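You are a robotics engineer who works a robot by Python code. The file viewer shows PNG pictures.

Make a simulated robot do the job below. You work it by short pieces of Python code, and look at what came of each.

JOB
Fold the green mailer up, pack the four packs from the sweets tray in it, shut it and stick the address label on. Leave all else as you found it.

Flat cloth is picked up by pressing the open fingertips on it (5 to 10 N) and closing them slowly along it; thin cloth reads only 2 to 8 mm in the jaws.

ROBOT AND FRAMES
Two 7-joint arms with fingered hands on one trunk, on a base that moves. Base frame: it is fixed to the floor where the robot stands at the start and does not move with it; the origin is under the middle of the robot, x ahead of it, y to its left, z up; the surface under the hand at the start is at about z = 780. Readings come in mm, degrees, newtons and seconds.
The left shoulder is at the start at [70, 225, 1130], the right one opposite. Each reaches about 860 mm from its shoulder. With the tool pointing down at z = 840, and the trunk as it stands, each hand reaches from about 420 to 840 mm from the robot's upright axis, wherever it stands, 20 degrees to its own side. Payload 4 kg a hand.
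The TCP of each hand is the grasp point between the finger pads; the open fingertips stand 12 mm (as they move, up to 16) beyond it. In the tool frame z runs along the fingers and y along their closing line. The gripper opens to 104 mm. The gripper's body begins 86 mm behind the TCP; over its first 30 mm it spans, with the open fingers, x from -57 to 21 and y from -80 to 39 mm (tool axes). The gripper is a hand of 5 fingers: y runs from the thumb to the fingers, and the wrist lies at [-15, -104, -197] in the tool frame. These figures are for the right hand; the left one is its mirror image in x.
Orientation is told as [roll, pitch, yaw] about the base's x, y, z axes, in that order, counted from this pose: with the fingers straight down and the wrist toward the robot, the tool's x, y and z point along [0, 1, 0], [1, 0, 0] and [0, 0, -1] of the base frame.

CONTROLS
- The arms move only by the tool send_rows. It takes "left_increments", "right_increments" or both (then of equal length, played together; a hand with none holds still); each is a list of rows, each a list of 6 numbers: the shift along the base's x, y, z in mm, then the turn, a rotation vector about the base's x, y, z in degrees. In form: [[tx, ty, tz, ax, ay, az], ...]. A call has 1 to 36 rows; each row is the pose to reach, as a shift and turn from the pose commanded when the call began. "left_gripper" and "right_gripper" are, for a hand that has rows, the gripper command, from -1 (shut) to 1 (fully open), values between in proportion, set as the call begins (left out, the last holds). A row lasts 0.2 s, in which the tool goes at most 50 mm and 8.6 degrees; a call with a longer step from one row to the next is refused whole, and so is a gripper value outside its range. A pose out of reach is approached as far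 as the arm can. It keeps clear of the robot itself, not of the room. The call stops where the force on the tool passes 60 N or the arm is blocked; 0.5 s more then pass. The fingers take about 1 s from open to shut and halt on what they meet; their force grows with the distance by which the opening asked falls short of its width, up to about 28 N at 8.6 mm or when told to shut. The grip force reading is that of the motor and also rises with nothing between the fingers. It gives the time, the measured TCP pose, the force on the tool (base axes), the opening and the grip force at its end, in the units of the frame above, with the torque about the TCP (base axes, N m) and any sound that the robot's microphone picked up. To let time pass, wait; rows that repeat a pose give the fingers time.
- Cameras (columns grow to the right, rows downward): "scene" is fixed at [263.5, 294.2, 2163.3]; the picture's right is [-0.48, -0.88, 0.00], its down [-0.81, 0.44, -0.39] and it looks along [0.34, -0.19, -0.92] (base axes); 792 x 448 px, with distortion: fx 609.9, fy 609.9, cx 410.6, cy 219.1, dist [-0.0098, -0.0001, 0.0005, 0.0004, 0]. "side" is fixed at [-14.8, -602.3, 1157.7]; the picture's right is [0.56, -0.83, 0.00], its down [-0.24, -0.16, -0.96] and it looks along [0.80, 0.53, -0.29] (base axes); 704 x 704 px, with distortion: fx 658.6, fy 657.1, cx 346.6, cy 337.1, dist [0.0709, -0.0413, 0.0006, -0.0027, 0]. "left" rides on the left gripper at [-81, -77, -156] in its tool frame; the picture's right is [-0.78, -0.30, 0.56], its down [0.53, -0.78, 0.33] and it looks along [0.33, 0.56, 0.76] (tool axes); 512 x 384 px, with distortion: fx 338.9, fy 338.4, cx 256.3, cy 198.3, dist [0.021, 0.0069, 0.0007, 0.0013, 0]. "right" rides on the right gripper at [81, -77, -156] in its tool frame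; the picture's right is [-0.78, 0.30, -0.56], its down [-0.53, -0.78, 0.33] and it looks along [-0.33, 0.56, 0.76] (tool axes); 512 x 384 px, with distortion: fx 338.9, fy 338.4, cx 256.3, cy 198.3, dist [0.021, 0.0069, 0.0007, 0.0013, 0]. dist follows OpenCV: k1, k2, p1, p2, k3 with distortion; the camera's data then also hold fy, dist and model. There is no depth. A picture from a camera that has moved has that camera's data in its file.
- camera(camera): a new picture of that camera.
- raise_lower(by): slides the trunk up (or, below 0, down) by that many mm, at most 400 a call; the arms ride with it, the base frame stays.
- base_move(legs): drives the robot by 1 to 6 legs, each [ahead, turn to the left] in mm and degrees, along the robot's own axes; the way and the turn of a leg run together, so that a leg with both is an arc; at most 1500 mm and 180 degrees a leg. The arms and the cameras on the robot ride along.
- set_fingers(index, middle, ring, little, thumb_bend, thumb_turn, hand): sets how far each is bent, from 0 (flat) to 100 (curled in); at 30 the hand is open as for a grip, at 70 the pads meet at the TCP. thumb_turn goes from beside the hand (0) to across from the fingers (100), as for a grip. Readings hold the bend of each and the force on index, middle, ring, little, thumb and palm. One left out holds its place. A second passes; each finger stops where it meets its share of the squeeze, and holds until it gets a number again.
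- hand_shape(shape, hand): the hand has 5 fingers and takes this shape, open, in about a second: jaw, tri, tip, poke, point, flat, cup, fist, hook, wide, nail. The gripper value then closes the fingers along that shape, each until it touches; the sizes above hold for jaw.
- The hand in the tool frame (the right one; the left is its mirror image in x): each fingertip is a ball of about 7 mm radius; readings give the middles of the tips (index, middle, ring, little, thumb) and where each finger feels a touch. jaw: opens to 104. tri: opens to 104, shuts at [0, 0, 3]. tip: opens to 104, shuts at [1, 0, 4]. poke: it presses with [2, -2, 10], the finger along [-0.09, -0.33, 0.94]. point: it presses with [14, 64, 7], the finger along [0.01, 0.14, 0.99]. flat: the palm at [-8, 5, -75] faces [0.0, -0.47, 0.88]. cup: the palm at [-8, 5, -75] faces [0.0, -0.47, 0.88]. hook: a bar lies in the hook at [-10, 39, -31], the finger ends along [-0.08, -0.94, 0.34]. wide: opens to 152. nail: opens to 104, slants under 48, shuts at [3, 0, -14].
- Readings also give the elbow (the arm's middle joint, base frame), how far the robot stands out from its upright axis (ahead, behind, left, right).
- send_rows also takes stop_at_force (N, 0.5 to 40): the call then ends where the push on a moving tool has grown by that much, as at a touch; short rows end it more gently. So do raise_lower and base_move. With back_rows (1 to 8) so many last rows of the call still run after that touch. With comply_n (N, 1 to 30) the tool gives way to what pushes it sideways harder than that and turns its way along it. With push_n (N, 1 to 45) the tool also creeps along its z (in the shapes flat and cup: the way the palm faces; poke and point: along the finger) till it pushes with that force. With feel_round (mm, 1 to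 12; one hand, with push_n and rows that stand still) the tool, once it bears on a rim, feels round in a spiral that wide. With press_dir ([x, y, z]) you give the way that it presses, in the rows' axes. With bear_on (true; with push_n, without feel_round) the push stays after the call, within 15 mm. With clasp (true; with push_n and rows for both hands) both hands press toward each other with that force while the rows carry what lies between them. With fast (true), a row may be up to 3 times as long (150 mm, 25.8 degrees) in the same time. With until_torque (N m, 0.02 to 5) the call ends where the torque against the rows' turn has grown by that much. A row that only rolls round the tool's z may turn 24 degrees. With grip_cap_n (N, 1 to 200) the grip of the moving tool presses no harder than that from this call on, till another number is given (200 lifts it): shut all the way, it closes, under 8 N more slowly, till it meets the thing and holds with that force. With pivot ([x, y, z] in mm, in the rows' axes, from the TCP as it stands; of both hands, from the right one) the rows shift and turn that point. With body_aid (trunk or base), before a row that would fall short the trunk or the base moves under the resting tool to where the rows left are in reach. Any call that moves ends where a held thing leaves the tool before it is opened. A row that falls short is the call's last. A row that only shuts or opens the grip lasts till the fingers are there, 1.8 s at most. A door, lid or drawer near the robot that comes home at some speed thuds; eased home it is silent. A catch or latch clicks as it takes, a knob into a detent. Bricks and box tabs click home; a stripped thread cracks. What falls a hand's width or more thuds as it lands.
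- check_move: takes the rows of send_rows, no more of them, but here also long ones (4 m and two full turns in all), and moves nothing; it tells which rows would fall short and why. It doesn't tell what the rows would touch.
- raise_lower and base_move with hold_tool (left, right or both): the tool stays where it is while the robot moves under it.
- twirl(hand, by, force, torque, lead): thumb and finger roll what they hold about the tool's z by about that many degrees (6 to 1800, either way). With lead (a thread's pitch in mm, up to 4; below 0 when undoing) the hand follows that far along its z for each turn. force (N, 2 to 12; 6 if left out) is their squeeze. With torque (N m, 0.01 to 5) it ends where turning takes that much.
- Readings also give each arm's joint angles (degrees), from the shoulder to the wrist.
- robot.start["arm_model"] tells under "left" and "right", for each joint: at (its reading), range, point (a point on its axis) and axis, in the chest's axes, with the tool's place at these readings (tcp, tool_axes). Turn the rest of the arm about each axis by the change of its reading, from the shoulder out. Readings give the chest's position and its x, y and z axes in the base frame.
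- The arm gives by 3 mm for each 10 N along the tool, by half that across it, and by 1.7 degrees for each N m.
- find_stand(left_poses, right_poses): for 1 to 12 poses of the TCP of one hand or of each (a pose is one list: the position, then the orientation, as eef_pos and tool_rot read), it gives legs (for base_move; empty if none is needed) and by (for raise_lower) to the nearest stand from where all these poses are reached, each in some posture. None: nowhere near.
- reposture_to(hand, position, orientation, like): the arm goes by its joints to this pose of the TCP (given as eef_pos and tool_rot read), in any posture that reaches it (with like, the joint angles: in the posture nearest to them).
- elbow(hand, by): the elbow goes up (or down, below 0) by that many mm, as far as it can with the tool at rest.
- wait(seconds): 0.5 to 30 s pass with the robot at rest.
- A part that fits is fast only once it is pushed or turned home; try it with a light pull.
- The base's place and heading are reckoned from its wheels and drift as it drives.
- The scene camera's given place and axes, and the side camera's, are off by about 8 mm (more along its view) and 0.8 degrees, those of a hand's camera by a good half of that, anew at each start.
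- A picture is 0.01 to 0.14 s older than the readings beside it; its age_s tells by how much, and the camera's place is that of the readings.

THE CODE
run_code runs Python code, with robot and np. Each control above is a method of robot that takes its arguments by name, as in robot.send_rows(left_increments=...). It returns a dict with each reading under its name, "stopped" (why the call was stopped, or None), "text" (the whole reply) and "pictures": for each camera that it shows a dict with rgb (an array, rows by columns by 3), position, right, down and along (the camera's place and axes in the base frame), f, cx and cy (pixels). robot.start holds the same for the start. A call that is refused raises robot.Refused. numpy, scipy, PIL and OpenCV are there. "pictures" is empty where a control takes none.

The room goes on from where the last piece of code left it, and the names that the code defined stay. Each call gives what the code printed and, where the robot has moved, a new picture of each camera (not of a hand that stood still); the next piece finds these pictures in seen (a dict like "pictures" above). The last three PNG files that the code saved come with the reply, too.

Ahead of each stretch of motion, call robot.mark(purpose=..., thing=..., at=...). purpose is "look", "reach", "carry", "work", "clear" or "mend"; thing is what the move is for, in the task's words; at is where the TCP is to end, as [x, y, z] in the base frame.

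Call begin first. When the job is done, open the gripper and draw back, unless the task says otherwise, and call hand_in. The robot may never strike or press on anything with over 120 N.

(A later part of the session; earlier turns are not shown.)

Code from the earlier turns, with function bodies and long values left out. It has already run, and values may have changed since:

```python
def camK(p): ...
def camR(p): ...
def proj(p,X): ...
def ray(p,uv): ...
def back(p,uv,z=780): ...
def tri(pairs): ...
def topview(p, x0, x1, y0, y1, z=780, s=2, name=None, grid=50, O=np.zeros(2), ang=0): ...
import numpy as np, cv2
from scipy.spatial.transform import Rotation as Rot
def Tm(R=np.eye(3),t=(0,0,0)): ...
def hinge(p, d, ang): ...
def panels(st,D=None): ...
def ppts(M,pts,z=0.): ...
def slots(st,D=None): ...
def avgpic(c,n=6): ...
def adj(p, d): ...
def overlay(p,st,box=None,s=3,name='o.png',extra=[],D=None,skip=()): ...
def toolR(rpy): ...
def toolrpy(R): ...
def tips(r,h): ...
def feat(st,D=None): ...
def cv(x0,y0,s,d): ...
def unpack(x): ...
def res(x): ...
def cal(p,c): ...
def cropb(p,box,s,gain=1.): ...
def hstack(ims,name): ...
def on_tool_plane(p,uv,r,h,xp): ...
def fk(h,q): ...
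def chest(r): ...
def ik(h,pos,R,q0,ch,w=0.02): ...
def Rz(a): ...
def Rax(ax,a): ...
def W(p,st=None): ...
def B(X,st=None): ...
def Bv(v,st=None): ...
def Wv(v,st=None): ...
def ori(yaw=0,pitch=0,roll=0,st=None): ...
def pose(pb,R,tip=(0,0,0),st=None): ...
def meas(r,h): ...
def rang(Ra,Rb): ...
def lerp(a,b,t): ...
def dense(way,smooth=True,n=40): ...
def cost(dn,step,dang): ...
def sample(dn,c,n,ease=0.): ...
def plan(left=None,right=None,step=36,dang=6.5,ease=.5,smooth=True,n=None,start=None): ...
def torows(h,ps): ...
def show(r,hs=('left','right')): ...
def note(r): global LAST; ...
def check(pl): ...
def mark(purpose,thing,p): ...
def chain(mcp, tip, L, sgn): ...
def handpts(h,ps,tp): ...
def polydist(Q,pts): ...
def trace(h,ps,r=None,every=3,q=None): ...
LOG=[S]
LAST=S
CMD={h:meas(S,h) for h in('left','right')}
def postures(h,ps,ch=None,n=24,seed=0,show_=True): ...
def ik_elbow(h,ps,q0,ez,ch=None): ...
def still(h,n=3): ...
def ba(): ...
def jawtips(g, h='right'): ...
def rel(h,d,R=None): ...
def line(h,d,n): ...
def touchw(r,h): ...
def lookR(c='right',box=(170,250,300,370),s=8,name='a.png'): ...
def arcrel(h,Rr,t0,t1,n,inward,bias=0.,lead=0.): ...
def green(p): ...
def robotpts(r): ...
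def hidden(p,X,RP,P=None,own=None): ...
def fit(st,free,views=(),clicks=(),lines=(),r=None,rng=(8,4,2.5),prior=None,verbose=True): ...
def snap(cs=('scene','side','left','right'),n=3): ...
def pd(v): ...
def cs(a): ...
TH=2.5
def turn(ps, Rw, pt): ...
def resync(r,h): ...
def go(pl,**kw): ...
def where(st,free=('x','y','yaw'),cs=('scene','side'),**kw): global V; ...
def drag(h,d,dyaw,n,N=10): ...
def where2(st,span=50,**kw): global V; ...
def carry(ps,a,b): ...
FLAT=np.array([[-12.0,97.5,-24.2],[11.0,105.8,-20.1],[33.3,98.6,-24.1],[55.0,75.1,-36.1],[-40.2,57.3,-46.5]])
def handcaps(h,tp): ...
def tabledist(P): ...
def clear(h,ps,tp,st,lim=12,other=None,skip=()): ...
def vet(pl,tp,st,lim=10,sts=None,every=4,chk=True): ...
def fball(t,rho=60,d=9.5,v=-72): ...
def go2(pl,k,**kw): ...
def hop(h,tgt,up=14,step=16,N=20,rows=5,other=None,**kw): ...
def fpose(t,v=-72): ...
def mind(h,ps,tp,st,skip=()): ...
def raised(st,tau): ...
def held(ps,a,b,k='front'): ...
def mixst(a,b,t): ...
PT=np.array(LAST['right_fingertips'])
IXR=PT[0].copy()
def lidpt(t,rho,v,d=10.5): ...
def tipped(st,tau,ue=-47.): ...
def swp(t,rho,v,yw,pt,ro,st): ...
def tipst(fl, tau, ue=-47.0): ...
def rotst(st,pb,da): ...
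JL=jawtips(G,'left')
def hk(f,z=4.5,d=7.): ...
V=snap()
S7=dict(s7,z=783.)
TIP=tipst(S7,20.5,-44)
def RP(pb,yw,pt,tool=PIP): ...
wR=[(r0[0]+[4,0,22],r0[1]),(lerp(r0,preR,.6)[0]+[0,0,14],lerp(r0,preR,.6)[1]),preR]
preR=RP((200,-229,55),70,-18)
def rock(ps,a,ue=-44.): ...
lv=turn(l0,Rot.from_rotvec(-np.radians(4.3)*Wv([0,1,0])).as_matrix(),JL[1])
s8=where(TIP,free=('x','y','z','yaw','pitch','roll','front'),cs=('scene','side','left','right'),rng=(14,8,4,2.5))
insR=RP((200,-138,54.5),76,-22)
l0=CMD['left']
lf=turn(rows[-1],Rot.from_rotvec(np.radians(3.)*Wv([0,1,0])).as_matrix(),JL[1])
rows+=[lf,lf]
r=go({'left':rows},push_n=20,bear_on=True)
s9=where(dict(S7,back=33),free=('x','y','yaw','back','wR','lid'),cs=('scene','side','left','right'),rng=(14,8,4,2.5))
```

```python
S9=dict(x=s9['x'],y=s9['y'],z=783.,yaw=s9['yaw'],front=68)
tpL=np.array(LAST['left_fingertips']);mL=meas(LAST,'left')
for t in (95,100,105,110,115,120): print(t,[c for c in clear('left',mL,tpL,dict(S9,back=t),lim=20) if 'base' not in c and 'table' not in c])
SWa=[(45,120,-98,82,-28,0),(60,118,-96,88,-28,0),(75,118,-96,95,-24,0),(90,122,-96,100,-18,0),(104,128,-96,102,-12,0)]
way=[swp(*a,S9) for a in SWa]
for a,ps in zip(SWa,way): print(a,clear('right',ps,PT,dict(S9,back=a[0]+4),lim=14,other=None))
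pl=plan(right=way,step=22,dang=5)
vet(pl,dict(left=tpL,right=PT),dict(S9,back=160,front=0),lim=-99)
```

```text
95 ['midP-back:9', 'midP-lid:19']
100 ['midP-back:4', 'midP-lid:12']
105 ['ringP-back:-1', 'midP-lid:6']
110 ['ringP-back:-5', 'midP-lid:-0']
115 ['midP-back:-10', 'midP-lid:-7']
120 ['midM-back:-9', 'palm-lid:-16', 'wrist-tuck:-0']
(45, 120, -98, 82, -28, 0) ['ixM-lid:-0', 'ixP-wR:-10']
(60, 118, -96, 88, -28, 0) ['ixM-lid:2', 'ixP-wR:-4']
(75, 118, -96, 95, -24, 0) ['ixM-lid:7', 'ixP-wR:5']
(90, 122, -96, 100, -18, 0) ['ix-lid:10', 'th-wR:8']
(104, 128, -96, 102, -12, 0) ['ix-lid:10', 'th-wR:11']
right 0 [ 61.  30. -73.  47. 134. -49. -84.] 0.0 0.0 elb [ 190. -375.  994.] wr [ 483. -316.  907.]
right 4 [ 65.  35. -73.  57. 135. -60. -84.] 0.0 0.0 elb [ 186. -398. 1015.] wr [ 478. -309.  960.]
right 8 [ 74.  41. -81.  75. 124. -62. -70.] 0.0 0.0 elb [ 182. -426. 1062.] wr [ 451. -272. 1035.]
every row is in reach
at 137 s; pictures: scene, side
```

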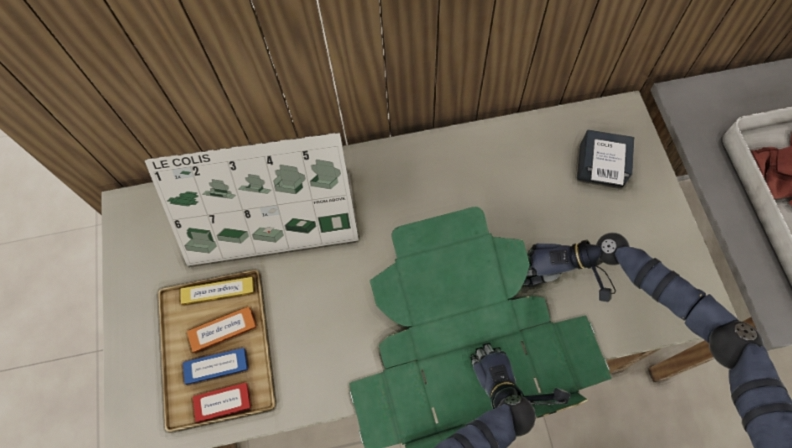

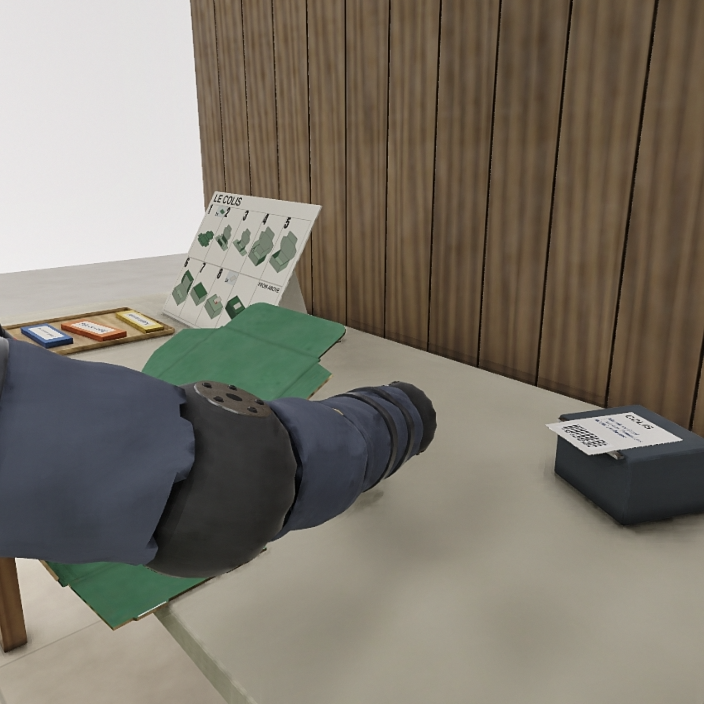

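```python
way[-1]=swp(100,127,-96,102,-13,0,S9)
pl=plan(right=way,step=20,dang=5)
mark('work','mailer back wall (fold up)',way[-1][0])
r=go(pl);show(r,('left',))
s10=where(dict(S9,back=98),free=('x','y','yaw','back','lid'),cs=('scene','side','left','right'),rng=(14,8,4,2.5))
overlay(V['side'],s10,None,1.3,'a.png');print(r['right_fingertips'][0])
```

```text
t 139.1 stopped: None ['left_touch: [-, [7.7, 45.6, 11.6], -, -, -]', 'right_touch: [[9.3, 101.4, -28.9], -, -, -, [27.9, 42.6, -31.6]]']
  right tcp [  80.1 -137.6   81.5] rpy [  0.1 -13.1 105.7] err [-2.8 -0.1  2.2] 0.2 F [ 2.  -0.1 -1. ] ff [0.3, 0.0, 0.0, 0.0, 1.1, 0.0] gap 52.5
    ix [ 51.8 -50.8 133.7] mid [  95.1 -154.8  136.4] th [  51.2 -117.9  124.8] q [ 75.  40. -82.  73. 126. -63. -72.] elb [ 189. -424. 1060.]
t 139.1 stopped: None ['left_touch: [-, [7.7, 45.6, 11.6], -, -, -]', 'right_touch: [[9.3, 101.4, -28.9], -, -, -, [27.9, 42.6, -31.6]]']
  left tcp [-29.5  -1.   10. ] rpy [ 0.3 -0.2  0.2] err [-2.2  0.1  3.6] 1.3 F [-7.6  0.3 19.5] ff [0.1, 19.8, 0.1, 0.1, 0.0, 0.0] gap 76.8
    ix [17.  -6.8  5.8] mid [15.2  9.9  6.3] th [-76.1  -0.9   6.5] q [  89.   26. -114.  109.   39.  -60.   88.] elb [ 235.  354. 1115.]
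fit n 340 med 0.64 {'x': (384.8, 0.2), 'y': (68.4, 0.3), 'yaw': (-12.1, 0.0), 'back': (101.1, 0.2), 'lid': (-0.7, 0.3)}
[3.8, 100.6, -30.2]
at 141 s; pictures: scene, right, side, a.png
```

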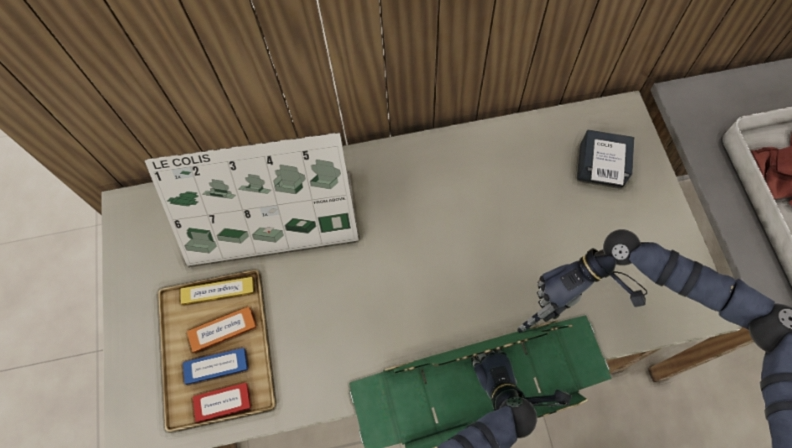

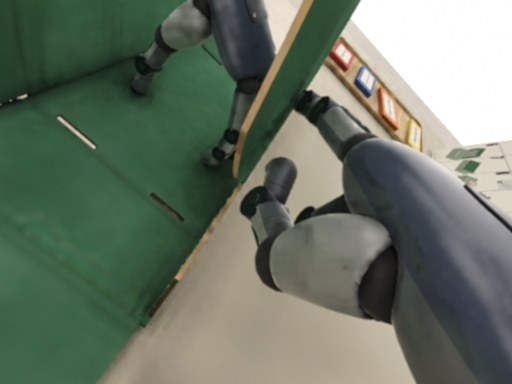

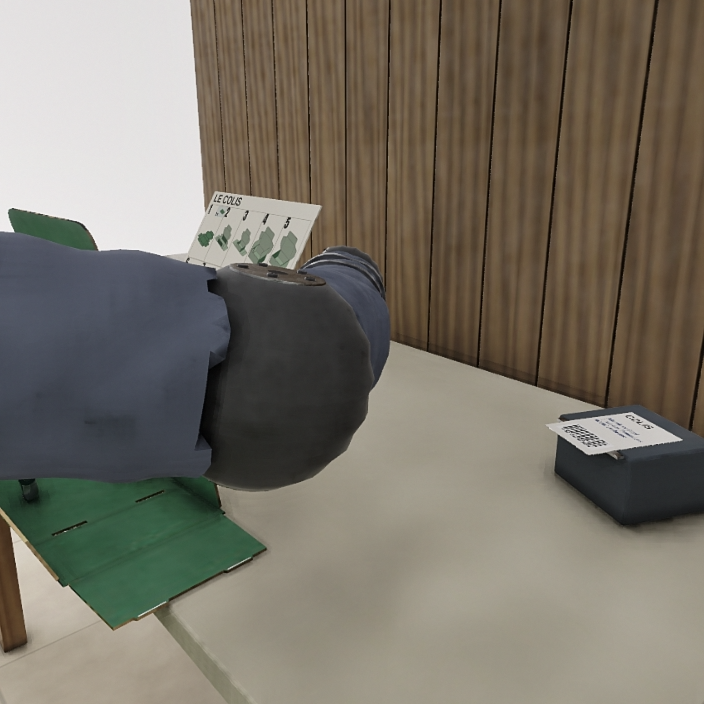

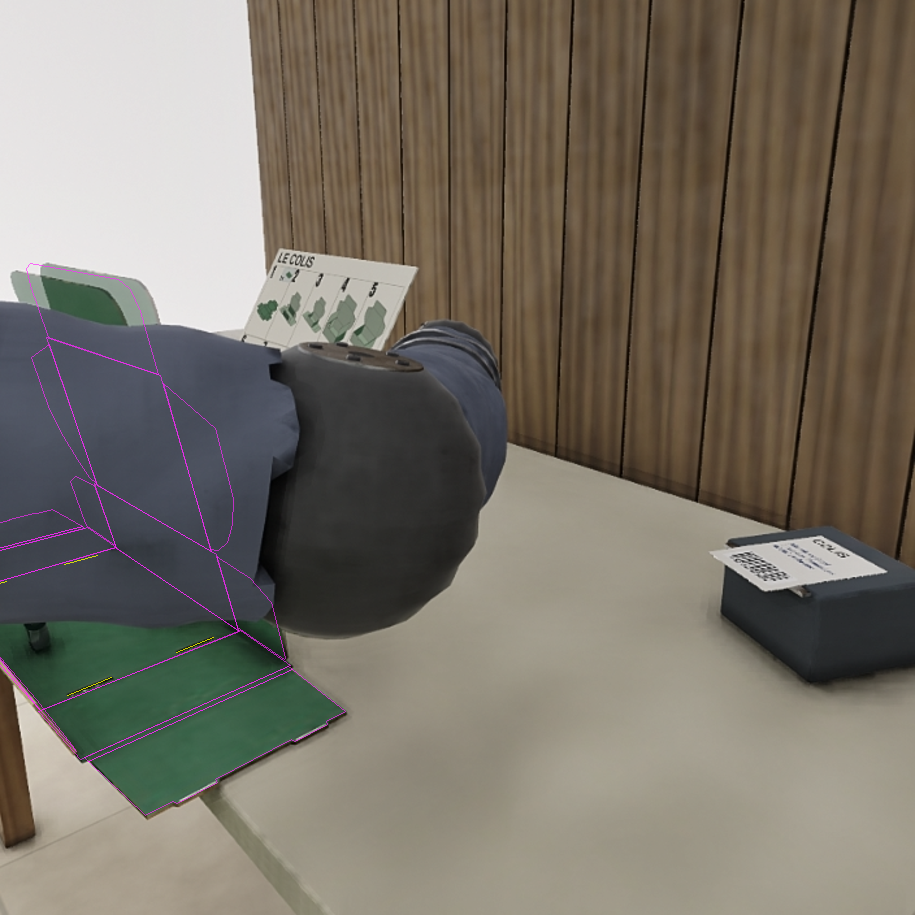

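```python
way=[swp(*a,S9) for a in [(85,122,-97,98,-20,0),(65,120,-99,90,-26,0),(48,124,-104,82,-24,0),(33,135,-112,76,-16,0)]]
for t in (40,45,50): print(t,clear('right',way[-1],PT,dict(S9,back=t),lim=30),clear('right',way[-1],PT,dict(S9,back=t,x=S9['x']+24,y=S9['y']-6,yaw=-15.8),lim=30))
pl=plan(right=way,step=26,dang=6)
r=go(pl)
s10=where(dict(S9,back=46),free=('x','y','yaw','back','lid'),cs=('scene','side','left','right'),rng=(20,14,8,4,2.5))
overlay(V['side'],s10,None,1.3,'a.png');
```

```text
40 ['ixM-lid:9', 'ixP-wR:-10'] ['th-eBR:17', 'ixM-lid:-7', 'ixM-wR:-9']
45 ['ixM-lid:18', 'ixP-wR:-7'] ['th-eBR:19', 'ixM-lid:2', 'ixP-wR:-10']
50 ['ixM-lid:28', 'palm-wR:3'] ['th-eBR:23', 'ixM-lid:11', 'palm-wR:-7']
t 142.9 stopped: None ['left_touch: [-, [8.2, 49.4, 12.2], -, -, [-2.6, -51.7, 10.5]]', 'right_touch: [[15.5, 41.4, -78.3], -, -, -, -]']
  right tcp [ 171.9 -150.1   16.3] rpy [  0.1 -16.   79.8] err [-2.9 -0.7  3.8] 0.1 F [ 0.4 -0.1  0.8] ff [0.7, 0.0, 0.1, 0.0, 0.0, 0.1] gap 47.6
    ix [179.4 -65.2  64.1] mid [ 177.3 -174.9   70.1] th [ 153.4 -122.3   61.4] q [ 68.  37. -81.  59. 127. -45. -68.] elb [ 189. -409. 1027.]
  resynced right
fit n 196 med 0.69 {'x': (382.5, 0.3), 'y': (67.0, 0.3), 'yaw': (-11.7, 0.1), 'back': (45.4, 0.5), 'lid': (-0.5, 0.6)}
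at 143 s; pictures: scene, right, side, a.png
```

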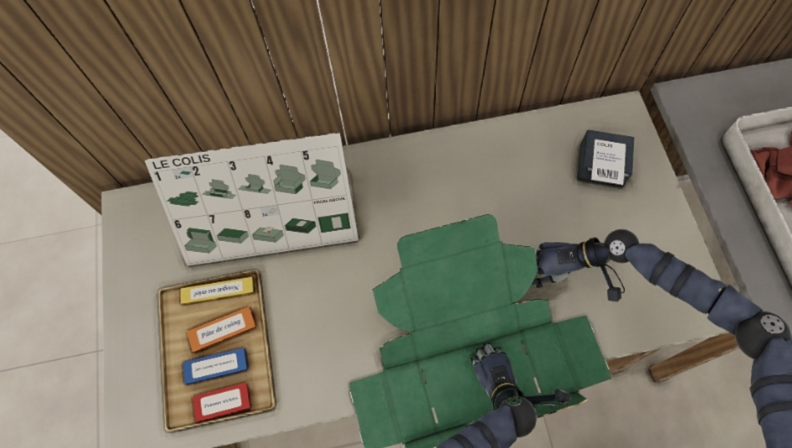

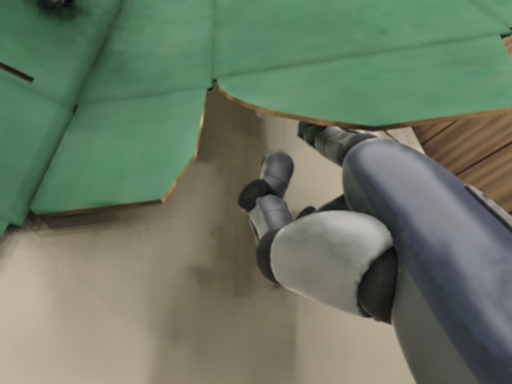

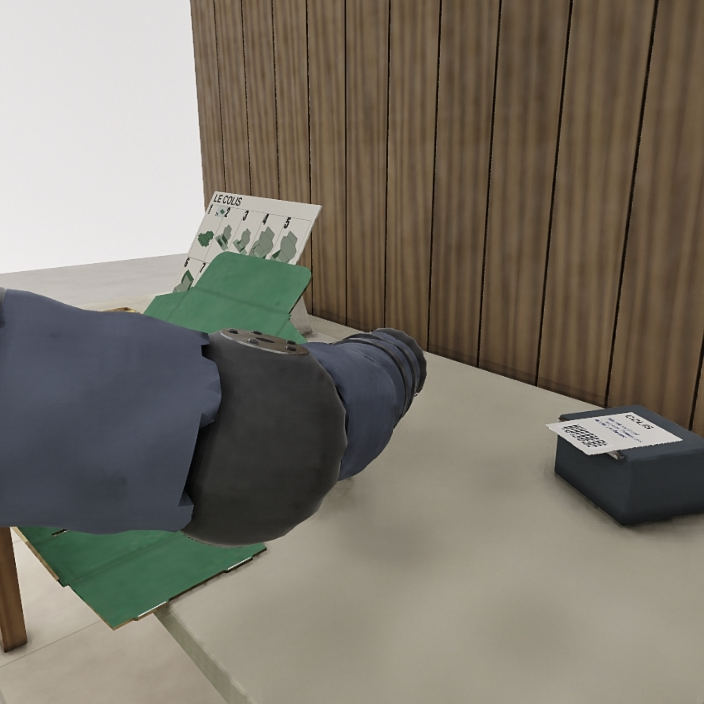

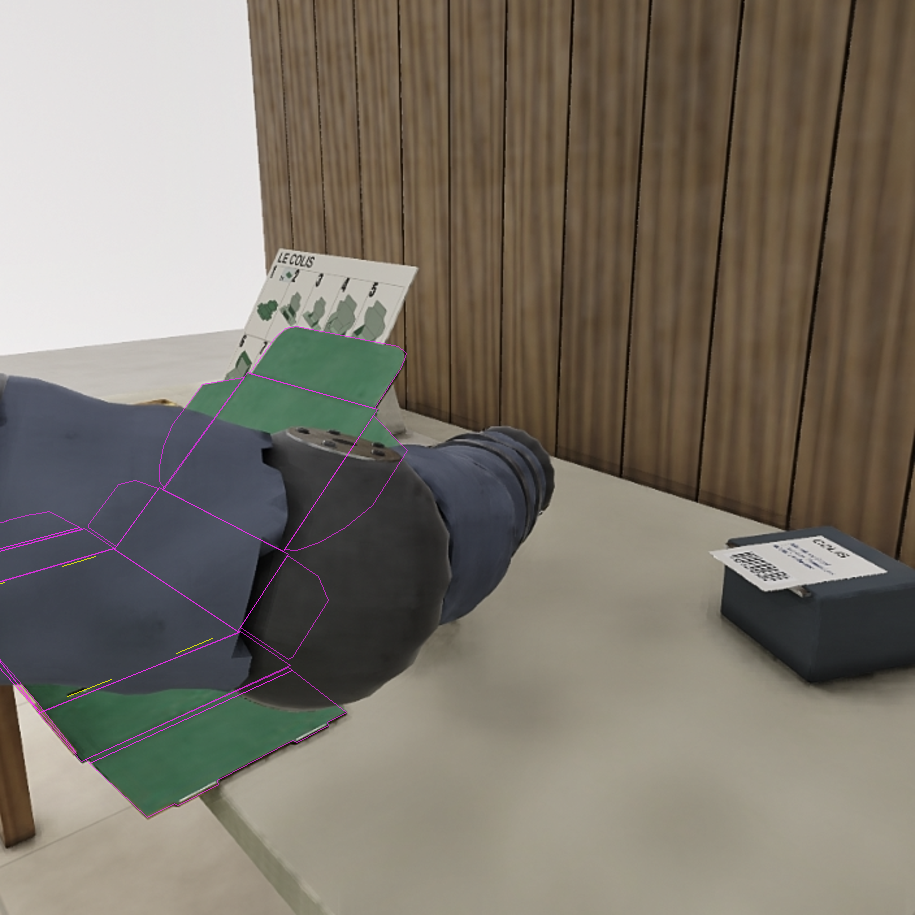

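```python
SN=dict(x=0,y=0,z=783.,yaw=-15.8,front=68);o=W([-4,36,0]);SN.update(x=o[0],y=o[1]);print(SN,B([S9['x'],S9['y'],783]))
for a in [(200,-150,18,62,-4),(200,-165,16,62,-4),(195,-175,16,60,-2)]:
    ps=pose(a[:3],ori(a[3],a[4],0,SN),IXR,SN)
    print(a,[clear('right',ps,PT,dict(s_,back=t),lim=16) for s_ in (S9,SN) for t in (26,33)],ik('right',ps[0],ps[1],np.array(LAST['right_joint angles']),chest(LAST))[:2])
```

```text
{'x': np.float64(407.9742307222741), 'y': np.float64(60.88502564618773), 'z': 783.0, 'yaw': -15.8, 'front': 68} [-29.34  36.52   0.  ]
(200, -150, 18, 62, -4) [['ixP-wR:6', 'midP-table:11'], ['midP-table:11'], ['th-eBR:16', 'ixP-wR:-2', 'midP-table:11'], ['ixP-wR:7', 'midP-table:11']] (array([ 75.26,  44.28, -97.28,  73.  , 104.65, -32.  , -29.16]), np.float64(0.010743739927831711))
(200, -165, 16, 62, -4) [['midP-table:9'], ['midP-table:9'], ['ixM-wR:10', 'midP-table:9'], ['midP-table:9']] (array([ 74.6 ,  45.99, -96.7 ,  73.22, 106.2 , -32.3 , -31.79]), np.float64(0.010126197288789551))
(195, -175, 16, 60, -2) [['ix-table:12'], ['ix-table:12'], ['ix-table:12'], ['ix-table:12']] (array([ 74.91,  47.94, -96.23,  76.81,  99.53, -33.75, -23.87]), np.float64(0.011837016941275376))
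at 143 s; pictures: none, as the robot has not moved
```

```python
wtR=pose((200,-165,17),ori(62,-4,0,SN),IXR,SN)
mark('clear','mailer lid',wtR[0])
m=lerp(CMD['right'],wtR,.5);m=(m[0]+Wv([4,6,-6]),m[1])
r=go(plan(right=[m,wtR],step=22,dang=6))
s10=where(dict(S9,back=38),free=('x','y','yaw','back','lid'),cs=('scene','side','left','right'),rng=(20,14,8,4,2.5))
```

```text
t 145.2 stopped: None ['left_touch: [-, [8.3, 48.8, 11.0], -, -, [-4.2, -52.9, 10.3]]']
  right tcp [ 164.1 -219.1  -18.2] rpy [ 0.3 -4.2 61.7] err [ 2.7  0.1 -2.2] 0.5 F [ 0.9 -0.4  0.4] ff [0.0, 0.0, 0.1, 0.0, 0.0, 0.1] gap 48.4
    ix [ 198.4 -128.3   15. ] mid [ 167.3 -234.4   39.2] th [ 159.5 -179.4   21.1] q [  76.   46. -100.   73.  109.  -31.  -33.] elb [ 166. -448. 1066.]
  resynced right
fit n 186 med 0.5 {'x': (383.3, 0.2), 'y': (67.1, 0.2), 'yaw': (-11.8, 0.1), 'back': (36.3, 0.4), 'lid': (2.0, 0.7)}
at 145 s; pictures: scene, right, side
```

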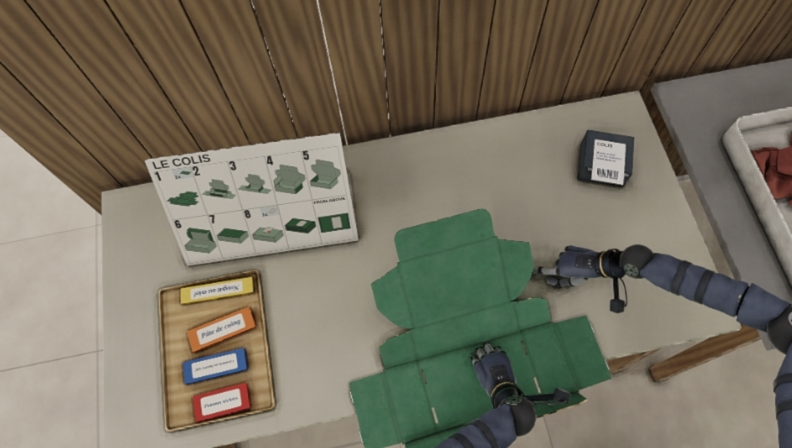

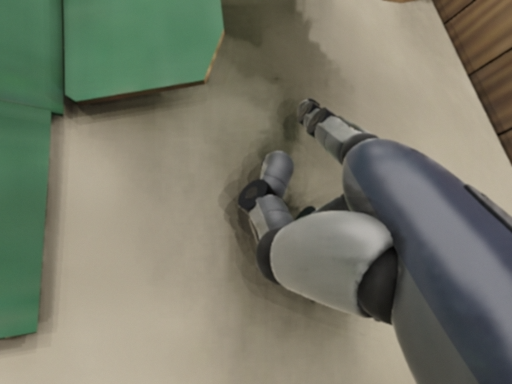

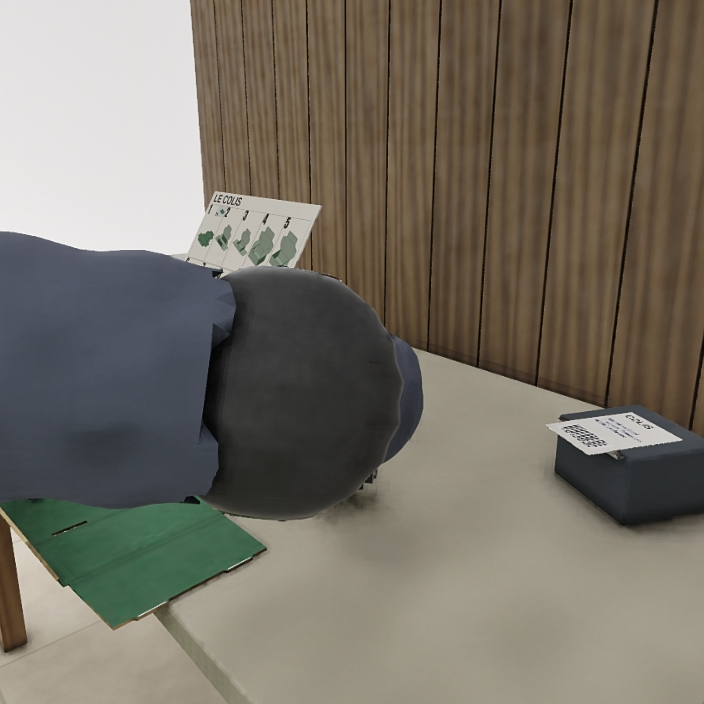

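```python
S9=dict(x=s10['x'],y=s10['y'],z=783.,yaw=s10['yaw'],front=68,back=36.3)
def LT(pb,yw=-4,pt=-4): return pose(pb,ori(yw,pt,0,S9),JL[4],S9)
l0=CMD['left'];l0m=meas(LAST,'left')
w=[(l0m[0]+[0,3,22],l0m[1]),LT((-70,25,88),-4,-2),LT((-122,72,92)),LT((-134,85,60))]
push=[LT((u,85,57)) for u in (-126,-118,-110,-102,-95,-90)]
pl=dict(left=plan(left=w,step=34)['left']+push)
vet(pl,dict(left=JL,right=PT),S9,lim=9,chk=False)
mark('work','mailer (push it back onto the table)',push[-1][0])
r=go(pl)
s11=where(dict(SN,back=36),free=('x','y','yaw','back','front'),cs=('scene','side','left','right'),rng=(20,14,8,4,2.5));print(B([s11['x'],s11['y'],783]))
```

```text
8 l:th-front:8
9 l:th-front:0
10 l:th-front:-7
11 l:th-front:-5
12 l:th-front:1
13 l:th-front:6
left 0 [  91.   27. -114.  109.   42.  -60.   87.] 0.0 0.0 elb [ 231.  357. 1124.] wr [ 281.   75. 1005.]
left 4 [ 101.   46. -114.  126.   45.  -60.   81.] 0.0 0.0 elb [ 166.  452. 1165.] wr [ 242.  165. 1072.]
left 8 [  97.   56. -118.  132.   34.  -57.   81.] 0.0 0.0 elb [ 126.  490. 1142.] wr [ 212.  210. 1037.]
left 12 [  97.   53. -117.  126.   37.  -54.   79.] 0.0 0.0 elb [ 141.  477. 1145.] wr [ 242.  204. 1037.]
left 13 [  97.   52. -117.  125.   38.  -54.   79.] 0.0 0.0 elb [ 144.  475. 1146.] wr [ 247.  203. 1037.]
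t 148.5 stopped: None ['left_touch: [-, -, -, -, [-0.4, -41.7, -15.0]]']
  left tcp [-80.6 114.4  57.3] rpy [-0.1 -3.1  0.2] err [-1.3  0.4 -7. ] 0.9 F [-0.4  0.5 -0.3] ff [0.0, 0.0, 0.0, 0.0, 0.4, 0.0] gap 80.3
    ix [-34.  108.6  55.5] mid [-34.2 125.2  55.5] th [-127.1  114.5   51.5] q [  96.   52. -118.  124.   37.  -53.   79.] elb [ 145.  475. 1146.]
  resynced left
fit n 255 med 0.5 {'x': (401.9, 0.2), 'y': (60.9, 0.2), 'yaw': (-15.1, 0.0), 'back': (35.7, 0.2), 'front': (67.8, 0.2)}
[-9.81 34.41  0.  ]
at 148 s; pictures: scene, left, side
```

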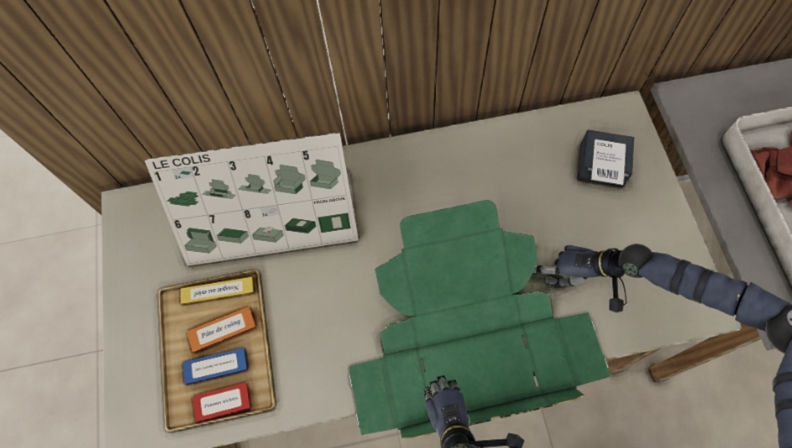

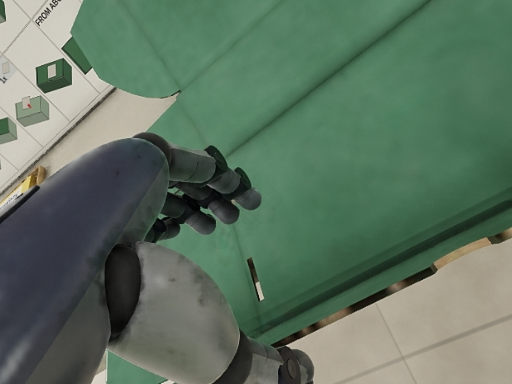

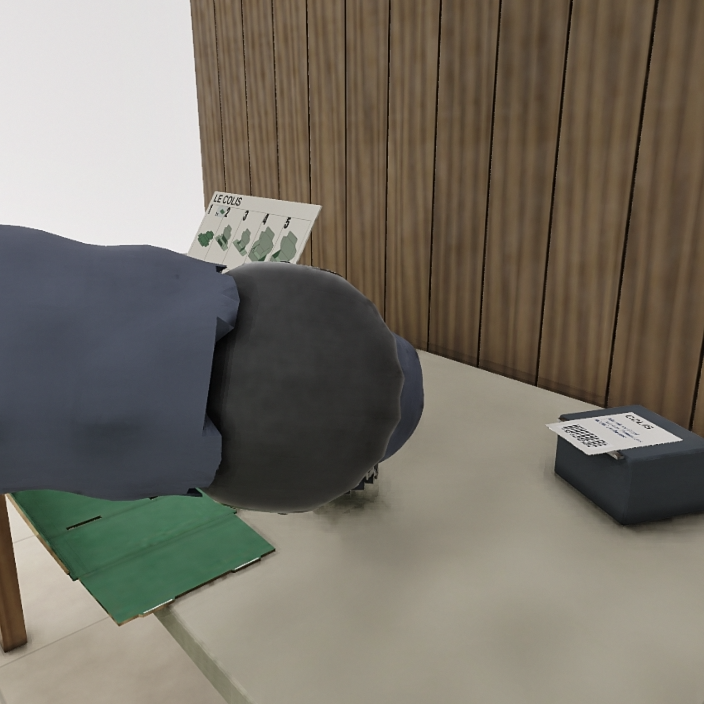

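```python
ST=dict(x=s11['x'],y=s11['y'],z=783.,yaw=s11['yaw'],front=68,back=36)
hL=pose((-2,80,3),ori(-70,-8),FLAT[1])
l0=CMD['left']
w3=(hL[0]+[0,0,72],hL[1])
w=[(l0[0]+Wv([-5,2,36]),lerp(l0,hL,.03)[1]),(lerp(l0,w3,.5)[0]+[0,0,52],lerp(l0,hL,.5)[1]),w3]
plL=plan(left=w,dang=7.5)
vet(plL,dict(left=JL,right=PT),ST,lim=14,chk=False)
print(clear('left',w3,FLAT,ST,lim=30),clear('left',w3,JL,ST,lim=30))
print(clear('left',hL,FLAT,dict(ST,back=139),lim=15))
SWb=[(33,124,-128,70,-12,0),(45,120,-104,80,-24,0),(60,118,-97,88,-27,0),(75,118,-96,95,-23,0),(90,122,-96,100,-17,0),(105,128,-96,100,-11,0),(120,132,-96,98,-2,0),(138,135,-96,96,9,0)]
way=[swp(*a,ST) for a in SWb]
for a,ps in zip(SWb,way): print(a,clear('right',ps,PT,dict(ST,back=a[0]),lim=14),clear('right',ps,PT,dict(ST,back=0),lim=0,other=handpts('left',hL,FLAT) if False else None))
```

```text
0 l:th-front:-1
1 l:th-front:12
2 l:th-front:13
3 l:th-front:14
left 0 [  99.   53. -117.  126.   41.  -54.   77.] 0.0 0.0 elb [ 142.  478. 1156.] wr [ 247.  205. 1050.]
left 4 [ 108.   60. -124.  118.   70.  -31.   29.] 0.0 0.0 elb [ 105.  503. 1177.] wr [ 287.  275. 1071.]
left 8 [  90.   61. -105.   96.  124.  -42.  -54.] 0.0 0.0 elb [ 108.  504. 1126.] wr [ 363.  347. 1044.]
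left 11 [ 81.  55. -99.  81. 134. -56. -80.] 0.0 0.0 elb [ 131.  486. 1097.] wr [ 405.  371. 1004.]
[] ['th-eFL:25', 'th-sL:25', 'th-tL:23', 'th-iL:23']
['mid-base:-4', 'th-front:14', 'litM-back:14', 'thP-eFL:14', 'litP-eBL:5', 'lit-sL:8', 'palm-wL:7', 'mid-table:-2']
(33, 124, -128, 70, -12, 0) ['ix-lid:9', 'ixM-wR:-9'] []
(45, 120, -104, 80, -24, 0) ['th-eBR:13', 'ixM-lid:-6', 'ixM-wR:-9'] []
(60, 118, -97, 88, -27, 0) ['ixM-lid:-6', 'ixP-wR:-10'] []
(75, 118, -96, 95, -23, 0) ['ixM-lid:-3', 'ixP-wR:-4'] []
(90, 122, -96, 100, -17, 0) ['ixM-lid:1', 'th-wR:1'] []
(105, 128, -96, 100, -11, 0) ['ix-lid:1', 'th-wR:0'] []
(120, 132, -96, 98, -2, 0) ['ix-lid:1', 'th-wR:2'] []
(138, 135, -96, 96, 9, 0) ['ix-lid:1', 'th-wR:12'] []
at 148 s; pictures: none, as the robot has not moved
```

```python
w[0]=(l0[0]+Wv([-9,2,36]),lerp(l0,hL,.03)[1])
mark('reach','mailer floor (hold it down)',hL[0])
r=go(plan(left=w,dang=7.5),quiet=True)
r=robot.hand_shape(shape='flat',hand='left');note(r)
r=go(plan(left=[(hL[0]+[0,0,7],hL[1])],step=30),quiet=True)
p,R=CMD['left']
r=go({'left':[(p-[0,0,4],R)]+[(p-[0,0,7],R)]*5},push_n=25,press_dir=[0,0,-1],bear_on=True)
resync(r,'left')
s11=where(ST,free=('x','y','yaw','back','front'),cs=('scene','side','left','right'));print(B([s11['x'],s11['y'],783]))
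```

```text
t 155.0 stopped: None ['left_touch: [[-12.6, 98.3, -23.2], [9.1, 109.7, -21.8], [33.2, 98.7, -21.7], -, -]']
  left tcp [-46.5 171.2 -43.2] rpy [  0.9 -11.9 -70. ] err [-0.7  1.3  5.9] 3.5 F [-2.9  5.1 19.4] ff [6.7, 7.9, 4.2, 0.0, 0.0, 0.1] gap 0.0
    ix [-27.4  81.7   4.8] mid [-2.3 77.3  4.3] th [-68.5 114.3  14.4] q [ 69.  51. -97.  71. 141. -53. -95.] elb [ 140.  468. 1044.]
fit n 254 med 0.44 {'x': (401.8, 0.1), 'y': (58.9, 0.2), 'yaw': (-14.2, 0.0), 'back': (37.6, 0.1), 'front': (65.1, 0.2)}
[ 0.41 -2.05  0.  ]
at 155 s; pictures: scene, left, side
```

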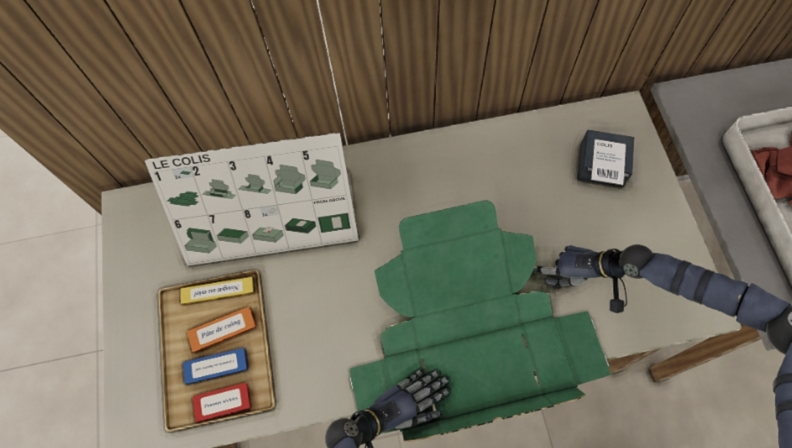

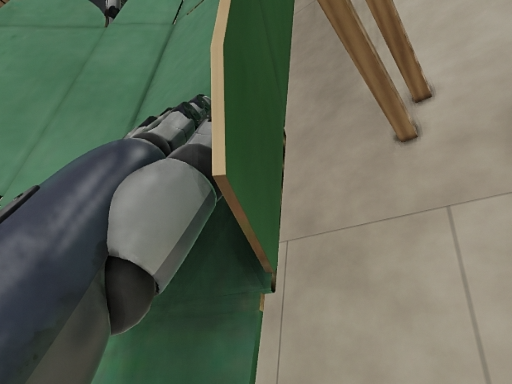

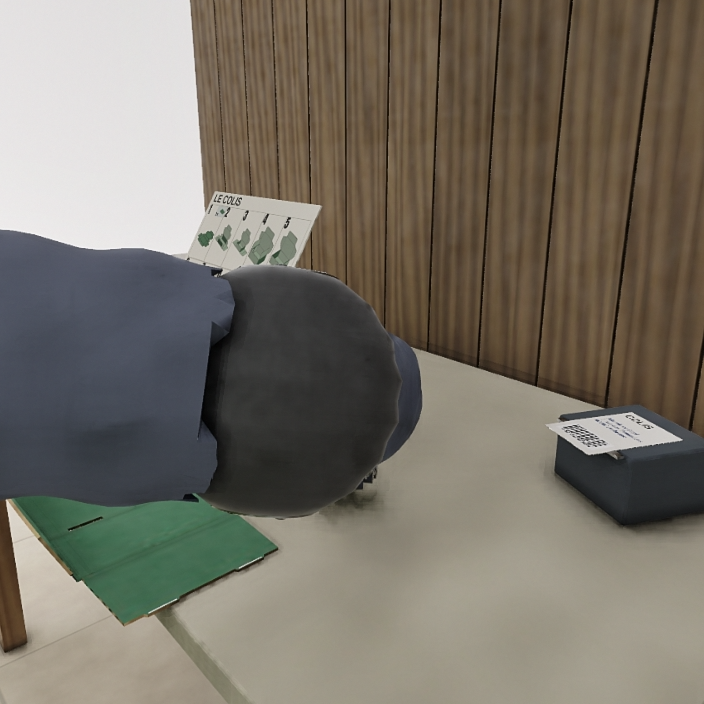

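```python
ST=dict(x=s11['x'],y=s11['y'],z=783.,yaw=s11['yaw'],front=66,back=36)
tpL=np.array(LAST['left_fingertips']);mL=meas(LAST,'left')
print(clear('left',mL,tpL,dict(ST,back=138),lim=15))
SWb=[(28,124,-130,70,-12,0),(43,120,-104,80,-24,0),(60,118,-97,88,-27,0),(75,118,-96,97,-25,0),(90,122,-96,104,-19,0),(105,128,-96,106,-12,0),(120,132,-96,105,-3,0),(131,134,-96,102,4,0),(137.5,135,-96,100,8,0)]
way=[swp(*a,ST) for a in SWb]
pl=plan(right=way,step=24,dang=6)
print(len(pl['right']));trace('right',pl['right'],every=4)
mark('work','mailer back wall (fold up)',way[-1][0])
r=go(pl);show(r,('left',))
s12=where(dict(ST,back=136),free=('x','y','yaw','back','lid'),cs=('scene','side','left','right'),rng=(14,8,4,2.5))
overlay(V['scene'],s12,(200,100,700,448),2,'a.png');
```

```text
['mid-base:-3', 'th-front:12', 'thP-eFL:11', 'litP-eBL:14', 'lit-sL:-1', 'mid-table:-0']
16
right 0 [ 75.  45. -96.  71. 112. -32. -39.] 0.0 0.0 elb [ 168. -443. 1062.] wr [ 435. -326.  956.]
right 4 [ 64.  39. -77.  60. 130. -43. -72.] 0.0 0.0 elb [ 175. -415. 1016.] wr [ 463. -326.  940.]
right 8 [ 68.  33. -74.  52. 134. -66. -86.] 0.0 0.0 elb [ 196. -390. 1026.] wr [ 493. -316.  976.]
right 12 [ 79.  43. -85.  83. 116. -63. -60.] 0.0 0.0 elb [ 181. -433. 1084.] wr [ 431. -250. 1063.]
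right 15 [ 85.  45. -92.  97. 104. -62. -39.] 0.0 0.0 elb [ 177. -442. 1107.] wr [ 382. -210. 1079.]
t 158.7 stopped: None ['left_touch: [[-12.5, 95.4, -20.2], [10.9, 107.0, -16.4], [32.5, 96.5, -18.7], -, -]', 'right_touch: [[11.4, 100.2, -23.3], -, -, -, -]']
  right tcp [  17.8 -193.2   86.3] rpy [-0.3  8.  99.9] err [-0.6 -0.1 -0.3] 0.3 F [0.7 0.8 0.3] ff [1.5, 0.0, 0.0, 0.0, 0.0, 0.0] gap 50.5
    ix [ -6.5 -94.5 100.3] mid [  26.9 -191.1  145.1] th [ -12.1 -157.4  117.6] q [ 86.  45. -94.  97. 104. -60. -39.] elb [ 180. -441. 1111.]
t 158.7 stopped: None ['left_touch: [[-12.5, 95.4, -20.2], [10.9, 107.0, -16.4], [32.5, 96.5, -18.7], -, -]', 'right_touch: [[11.4, 100.2, -23.3], -, -, -, -]']
  left tcp [-42.7 171.5 -40.8] rpy [  1.  -13.2 -71.1] err [ 0.8 -1.1  8.3] 4.8 F [-1.3  1.1 24.6] ff [5.9, 16.1, 2.7, 0.0, 0.1, 0.0] gap 0.0
    ix [-25.7  84.    4.4] mid [-0.5 80.9  4.4] th [-66.3 116.3  17.7] q [ 69.  51. -96.  71. 142. -53. -96.] elb [ 136.  471. 1046.]
fit n 289 med 0.74 {'x': (401.0, 0.1), 'y': (59.9, 0.3), 'yaw': (-14.0, 0.0), 'back': (134.7, 0.4), 'lid': (4.1, 0.5)}
at 159 s; pictures: scene, right, left, side, a.png
```

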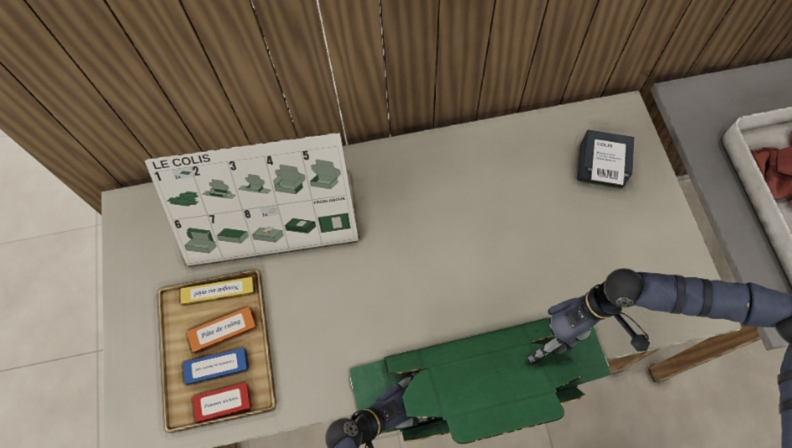

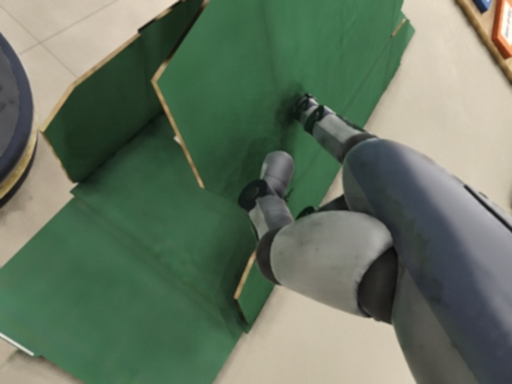

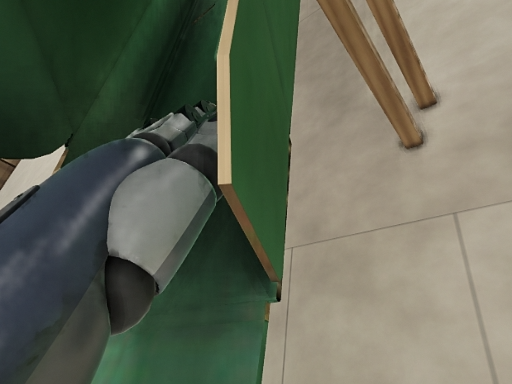

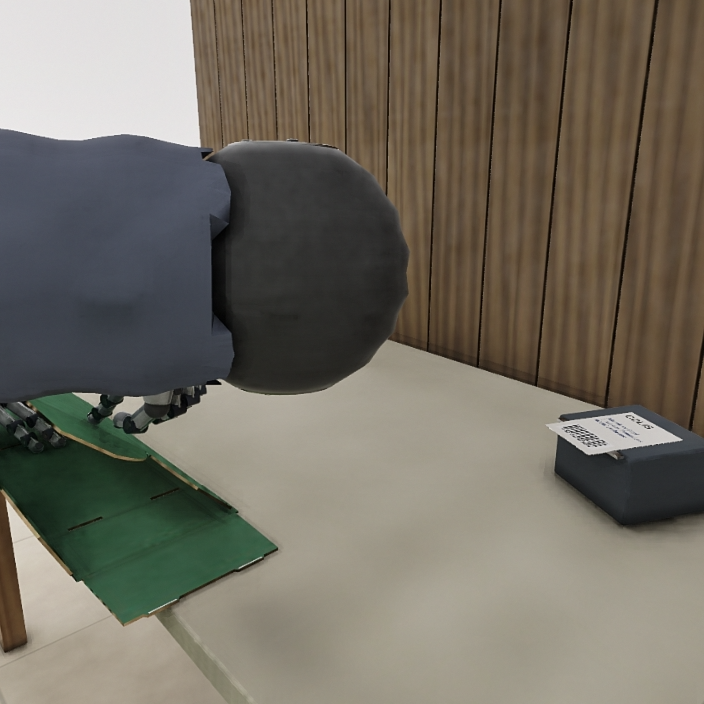

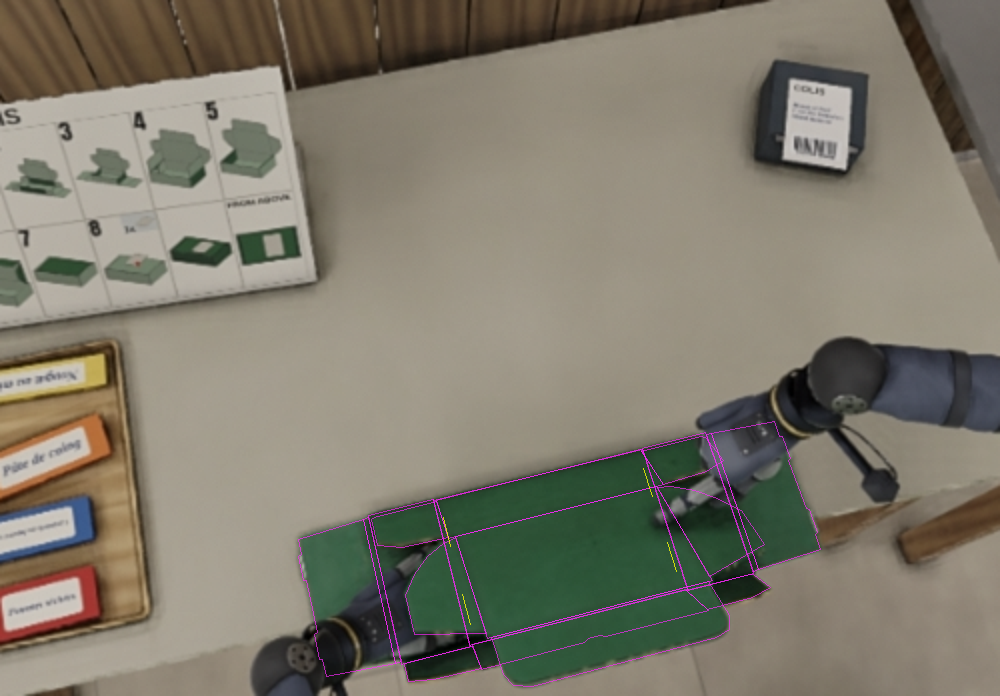

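```python
tpL=np.array(LAST['left_fingertips']);mL=meas(LAST,'left')
for t in (138,142,146,150): print(t,[c for c in clear('left',mL,tpL,dict(ST,back=t),lim=15) if 'base' not in c and 'table' not in c])
for a in [(142,135,-96,99,11,0),(146,135,-96,98,13,0)]: print(clear('right',swp(*a,ST),PT,dict(ST,back=a[0]),lim=14))
print(LOG[47]['text'][:1500])
```

```text
138 ['th-front:14', 'thP-eFL:13', 'litP-eBL:8', 'lit-sL:7']
142 ['th-front:14', 'ringP-back:13', 'thP-eFL:13', 'litP-eBL:3', 'lit-sL:7', 'ringP-wL:12']
146 ['th-front:14', 'ringP-back:8', 'thP-eFL:13', 'litP-eBL:-2', 'lit-sL:7', 'ringP-lid:10', 'palm-wL:6']
150 ['th-front:14', 'ringP-back:3', 'thP-eFL:13', 'litP-eBL:-7', 'lit-sL:7', 'ringM-lid:6', 'palm-wL:-2']
['ix-lid:1', 'ix-wR:13']
['ix-lid:1', 'ix-wR:13']
clock: 84.9
left_eef_pos: [460.7, 66.4, 755.7]
left_tool_rot: [0.7, -5.1, -93.3]
left_contact_force: [2.6, 1.4, 21.3]
left_still pressing with: 22
left_torque: [-2.28, 0.0, 0.28]
left_finger_gap: 96.0
left_grasp_force: 0.0
left_shape: flat
left_bend: [1.0, 0.0, 1.0, 1.0, 32.0, 0.0]
left_finger forces: [1.7, 18.5, 1.1, 0.1, 0.0, 0.0]
left_fingertips: [[-10.6, 94.9, -24.2], [11.8, 106.9, -20.5], [33.7, 97.1, -23.0], [55.0, 75.1, -36.1], [-40.2, 57.3, -46.5]]
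left_touch: [[-11.1, 94.7, -17.7], [11.6, 107.4, -17.1], [32.6, 96.0, -17.9], -, -]
left_joint angles: [67.6, 22.3, -81.8, 54.3, 115.1, -61.3, -76.5]
left_elbow: [220.2, 331.7, 1013.6]
right_eef_pos: [368.5, -62.2, 841.5]
right_tool_rot: [0.4, -27.8, 16.2]
right_contact_force: [-9.1, 2.3, 17.2]
right_torque: [-0.12, 0.64, -0.21]
right_finger_gap: 51.4
right_grasp_force: 0.0
right_shape: jaw
right_bend: [50.0, 50.0, 50.0, 50.0, 51.0, 100.0]
right_finger forces: [0.0, 0.0, 0.1, 0.0, 19.1, 0.1]
right_fingertips: [[5.2, 32.5, 3.9], [-11.1, 32.4, 3.7], [-26.6, 33.6, 0.0], [-42.5, 35.9, -11.5], [0.6, -32.7, 2.8]]
right_touch: [-, -, -, -, [-4.4, -34.2, 10.9]]
right_joint angles: [66.0, 42.5, -98.1, 125.1, -4.8, -67.8, 90.1]
right_elbow: [164.9, -432.5, 1024.4]
right joints allow a turn about the tool's z of: [90.0, -330.0]
trunk travel left (down, up): [-624.0, 316.0]
robot x, y, heading: [-137.1, -0.7, -0.2]
stands out: [670.0, 270.0, 404.0, 500.0]
chest position: [-144.1, 1.2, 1130.0]
chest axes: [[1.0, 0.0, 0.0051], [0.0, 1.0,
at 159 s; pictures: none, as the robot has not moved
```

```python
pl={'right':[swp(t,135,-96,100-(t-137.5)*.2,8+(t-137.5)*.5,0,ST) for t in (140,142.5,145,147.5)]}
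r=go(pl,stop_at_force=3)
s12=where(dict(ST,back=141,lid=4),free=('x','y','yaw','back','lid'),cs=('scene','side','left','right'),rng=(14,8,4,2.5))
overlay(V['right'],s12,None,2,'a.png');
```

```text
t 160.6 stopped: stopped in row 4 (right hand): the force on the tool changed by as much as was asked; the commanded pose now lies on the row's line, as far along as the tool got ['left_touch: [[-12.4, 95.8, -19.7], [10.0, 105.4, -17.0], [33.0, 97.2, -18.8], -, -]', 'right_touch: [[19.4, 96.5, -18.8], -, -, -, -]']
  right tcp [   5.4 -194.1   81.9] rpy [-0.1 11.1 97.9] err [ 0.3 -0.1  0.5] 0.6 F [ 2.2 -0.7  1.7] ff [3.2, 0.0, 0.1, 0.1, 0.0, 0.0] gap 46.0
    ix [-25.1 -99.4  86.9] mid [  14.4 -189.2  140.5] th [ -23.3 -155.7  111. ] q [ 87.  44. -96. 100. 100. -60. -32.] elb [ 185. -440. 1118.]
fit n 269 med 1.01 {'x': (400.3, 0.1), 'y': (58.7, 0.3), 'yaw': (-14.2, 0.0), 'back': (132.1, 0.3), 'lid': (25.2, 0.6)}
at 161 s; pictures: scene, right, side, a.png
```

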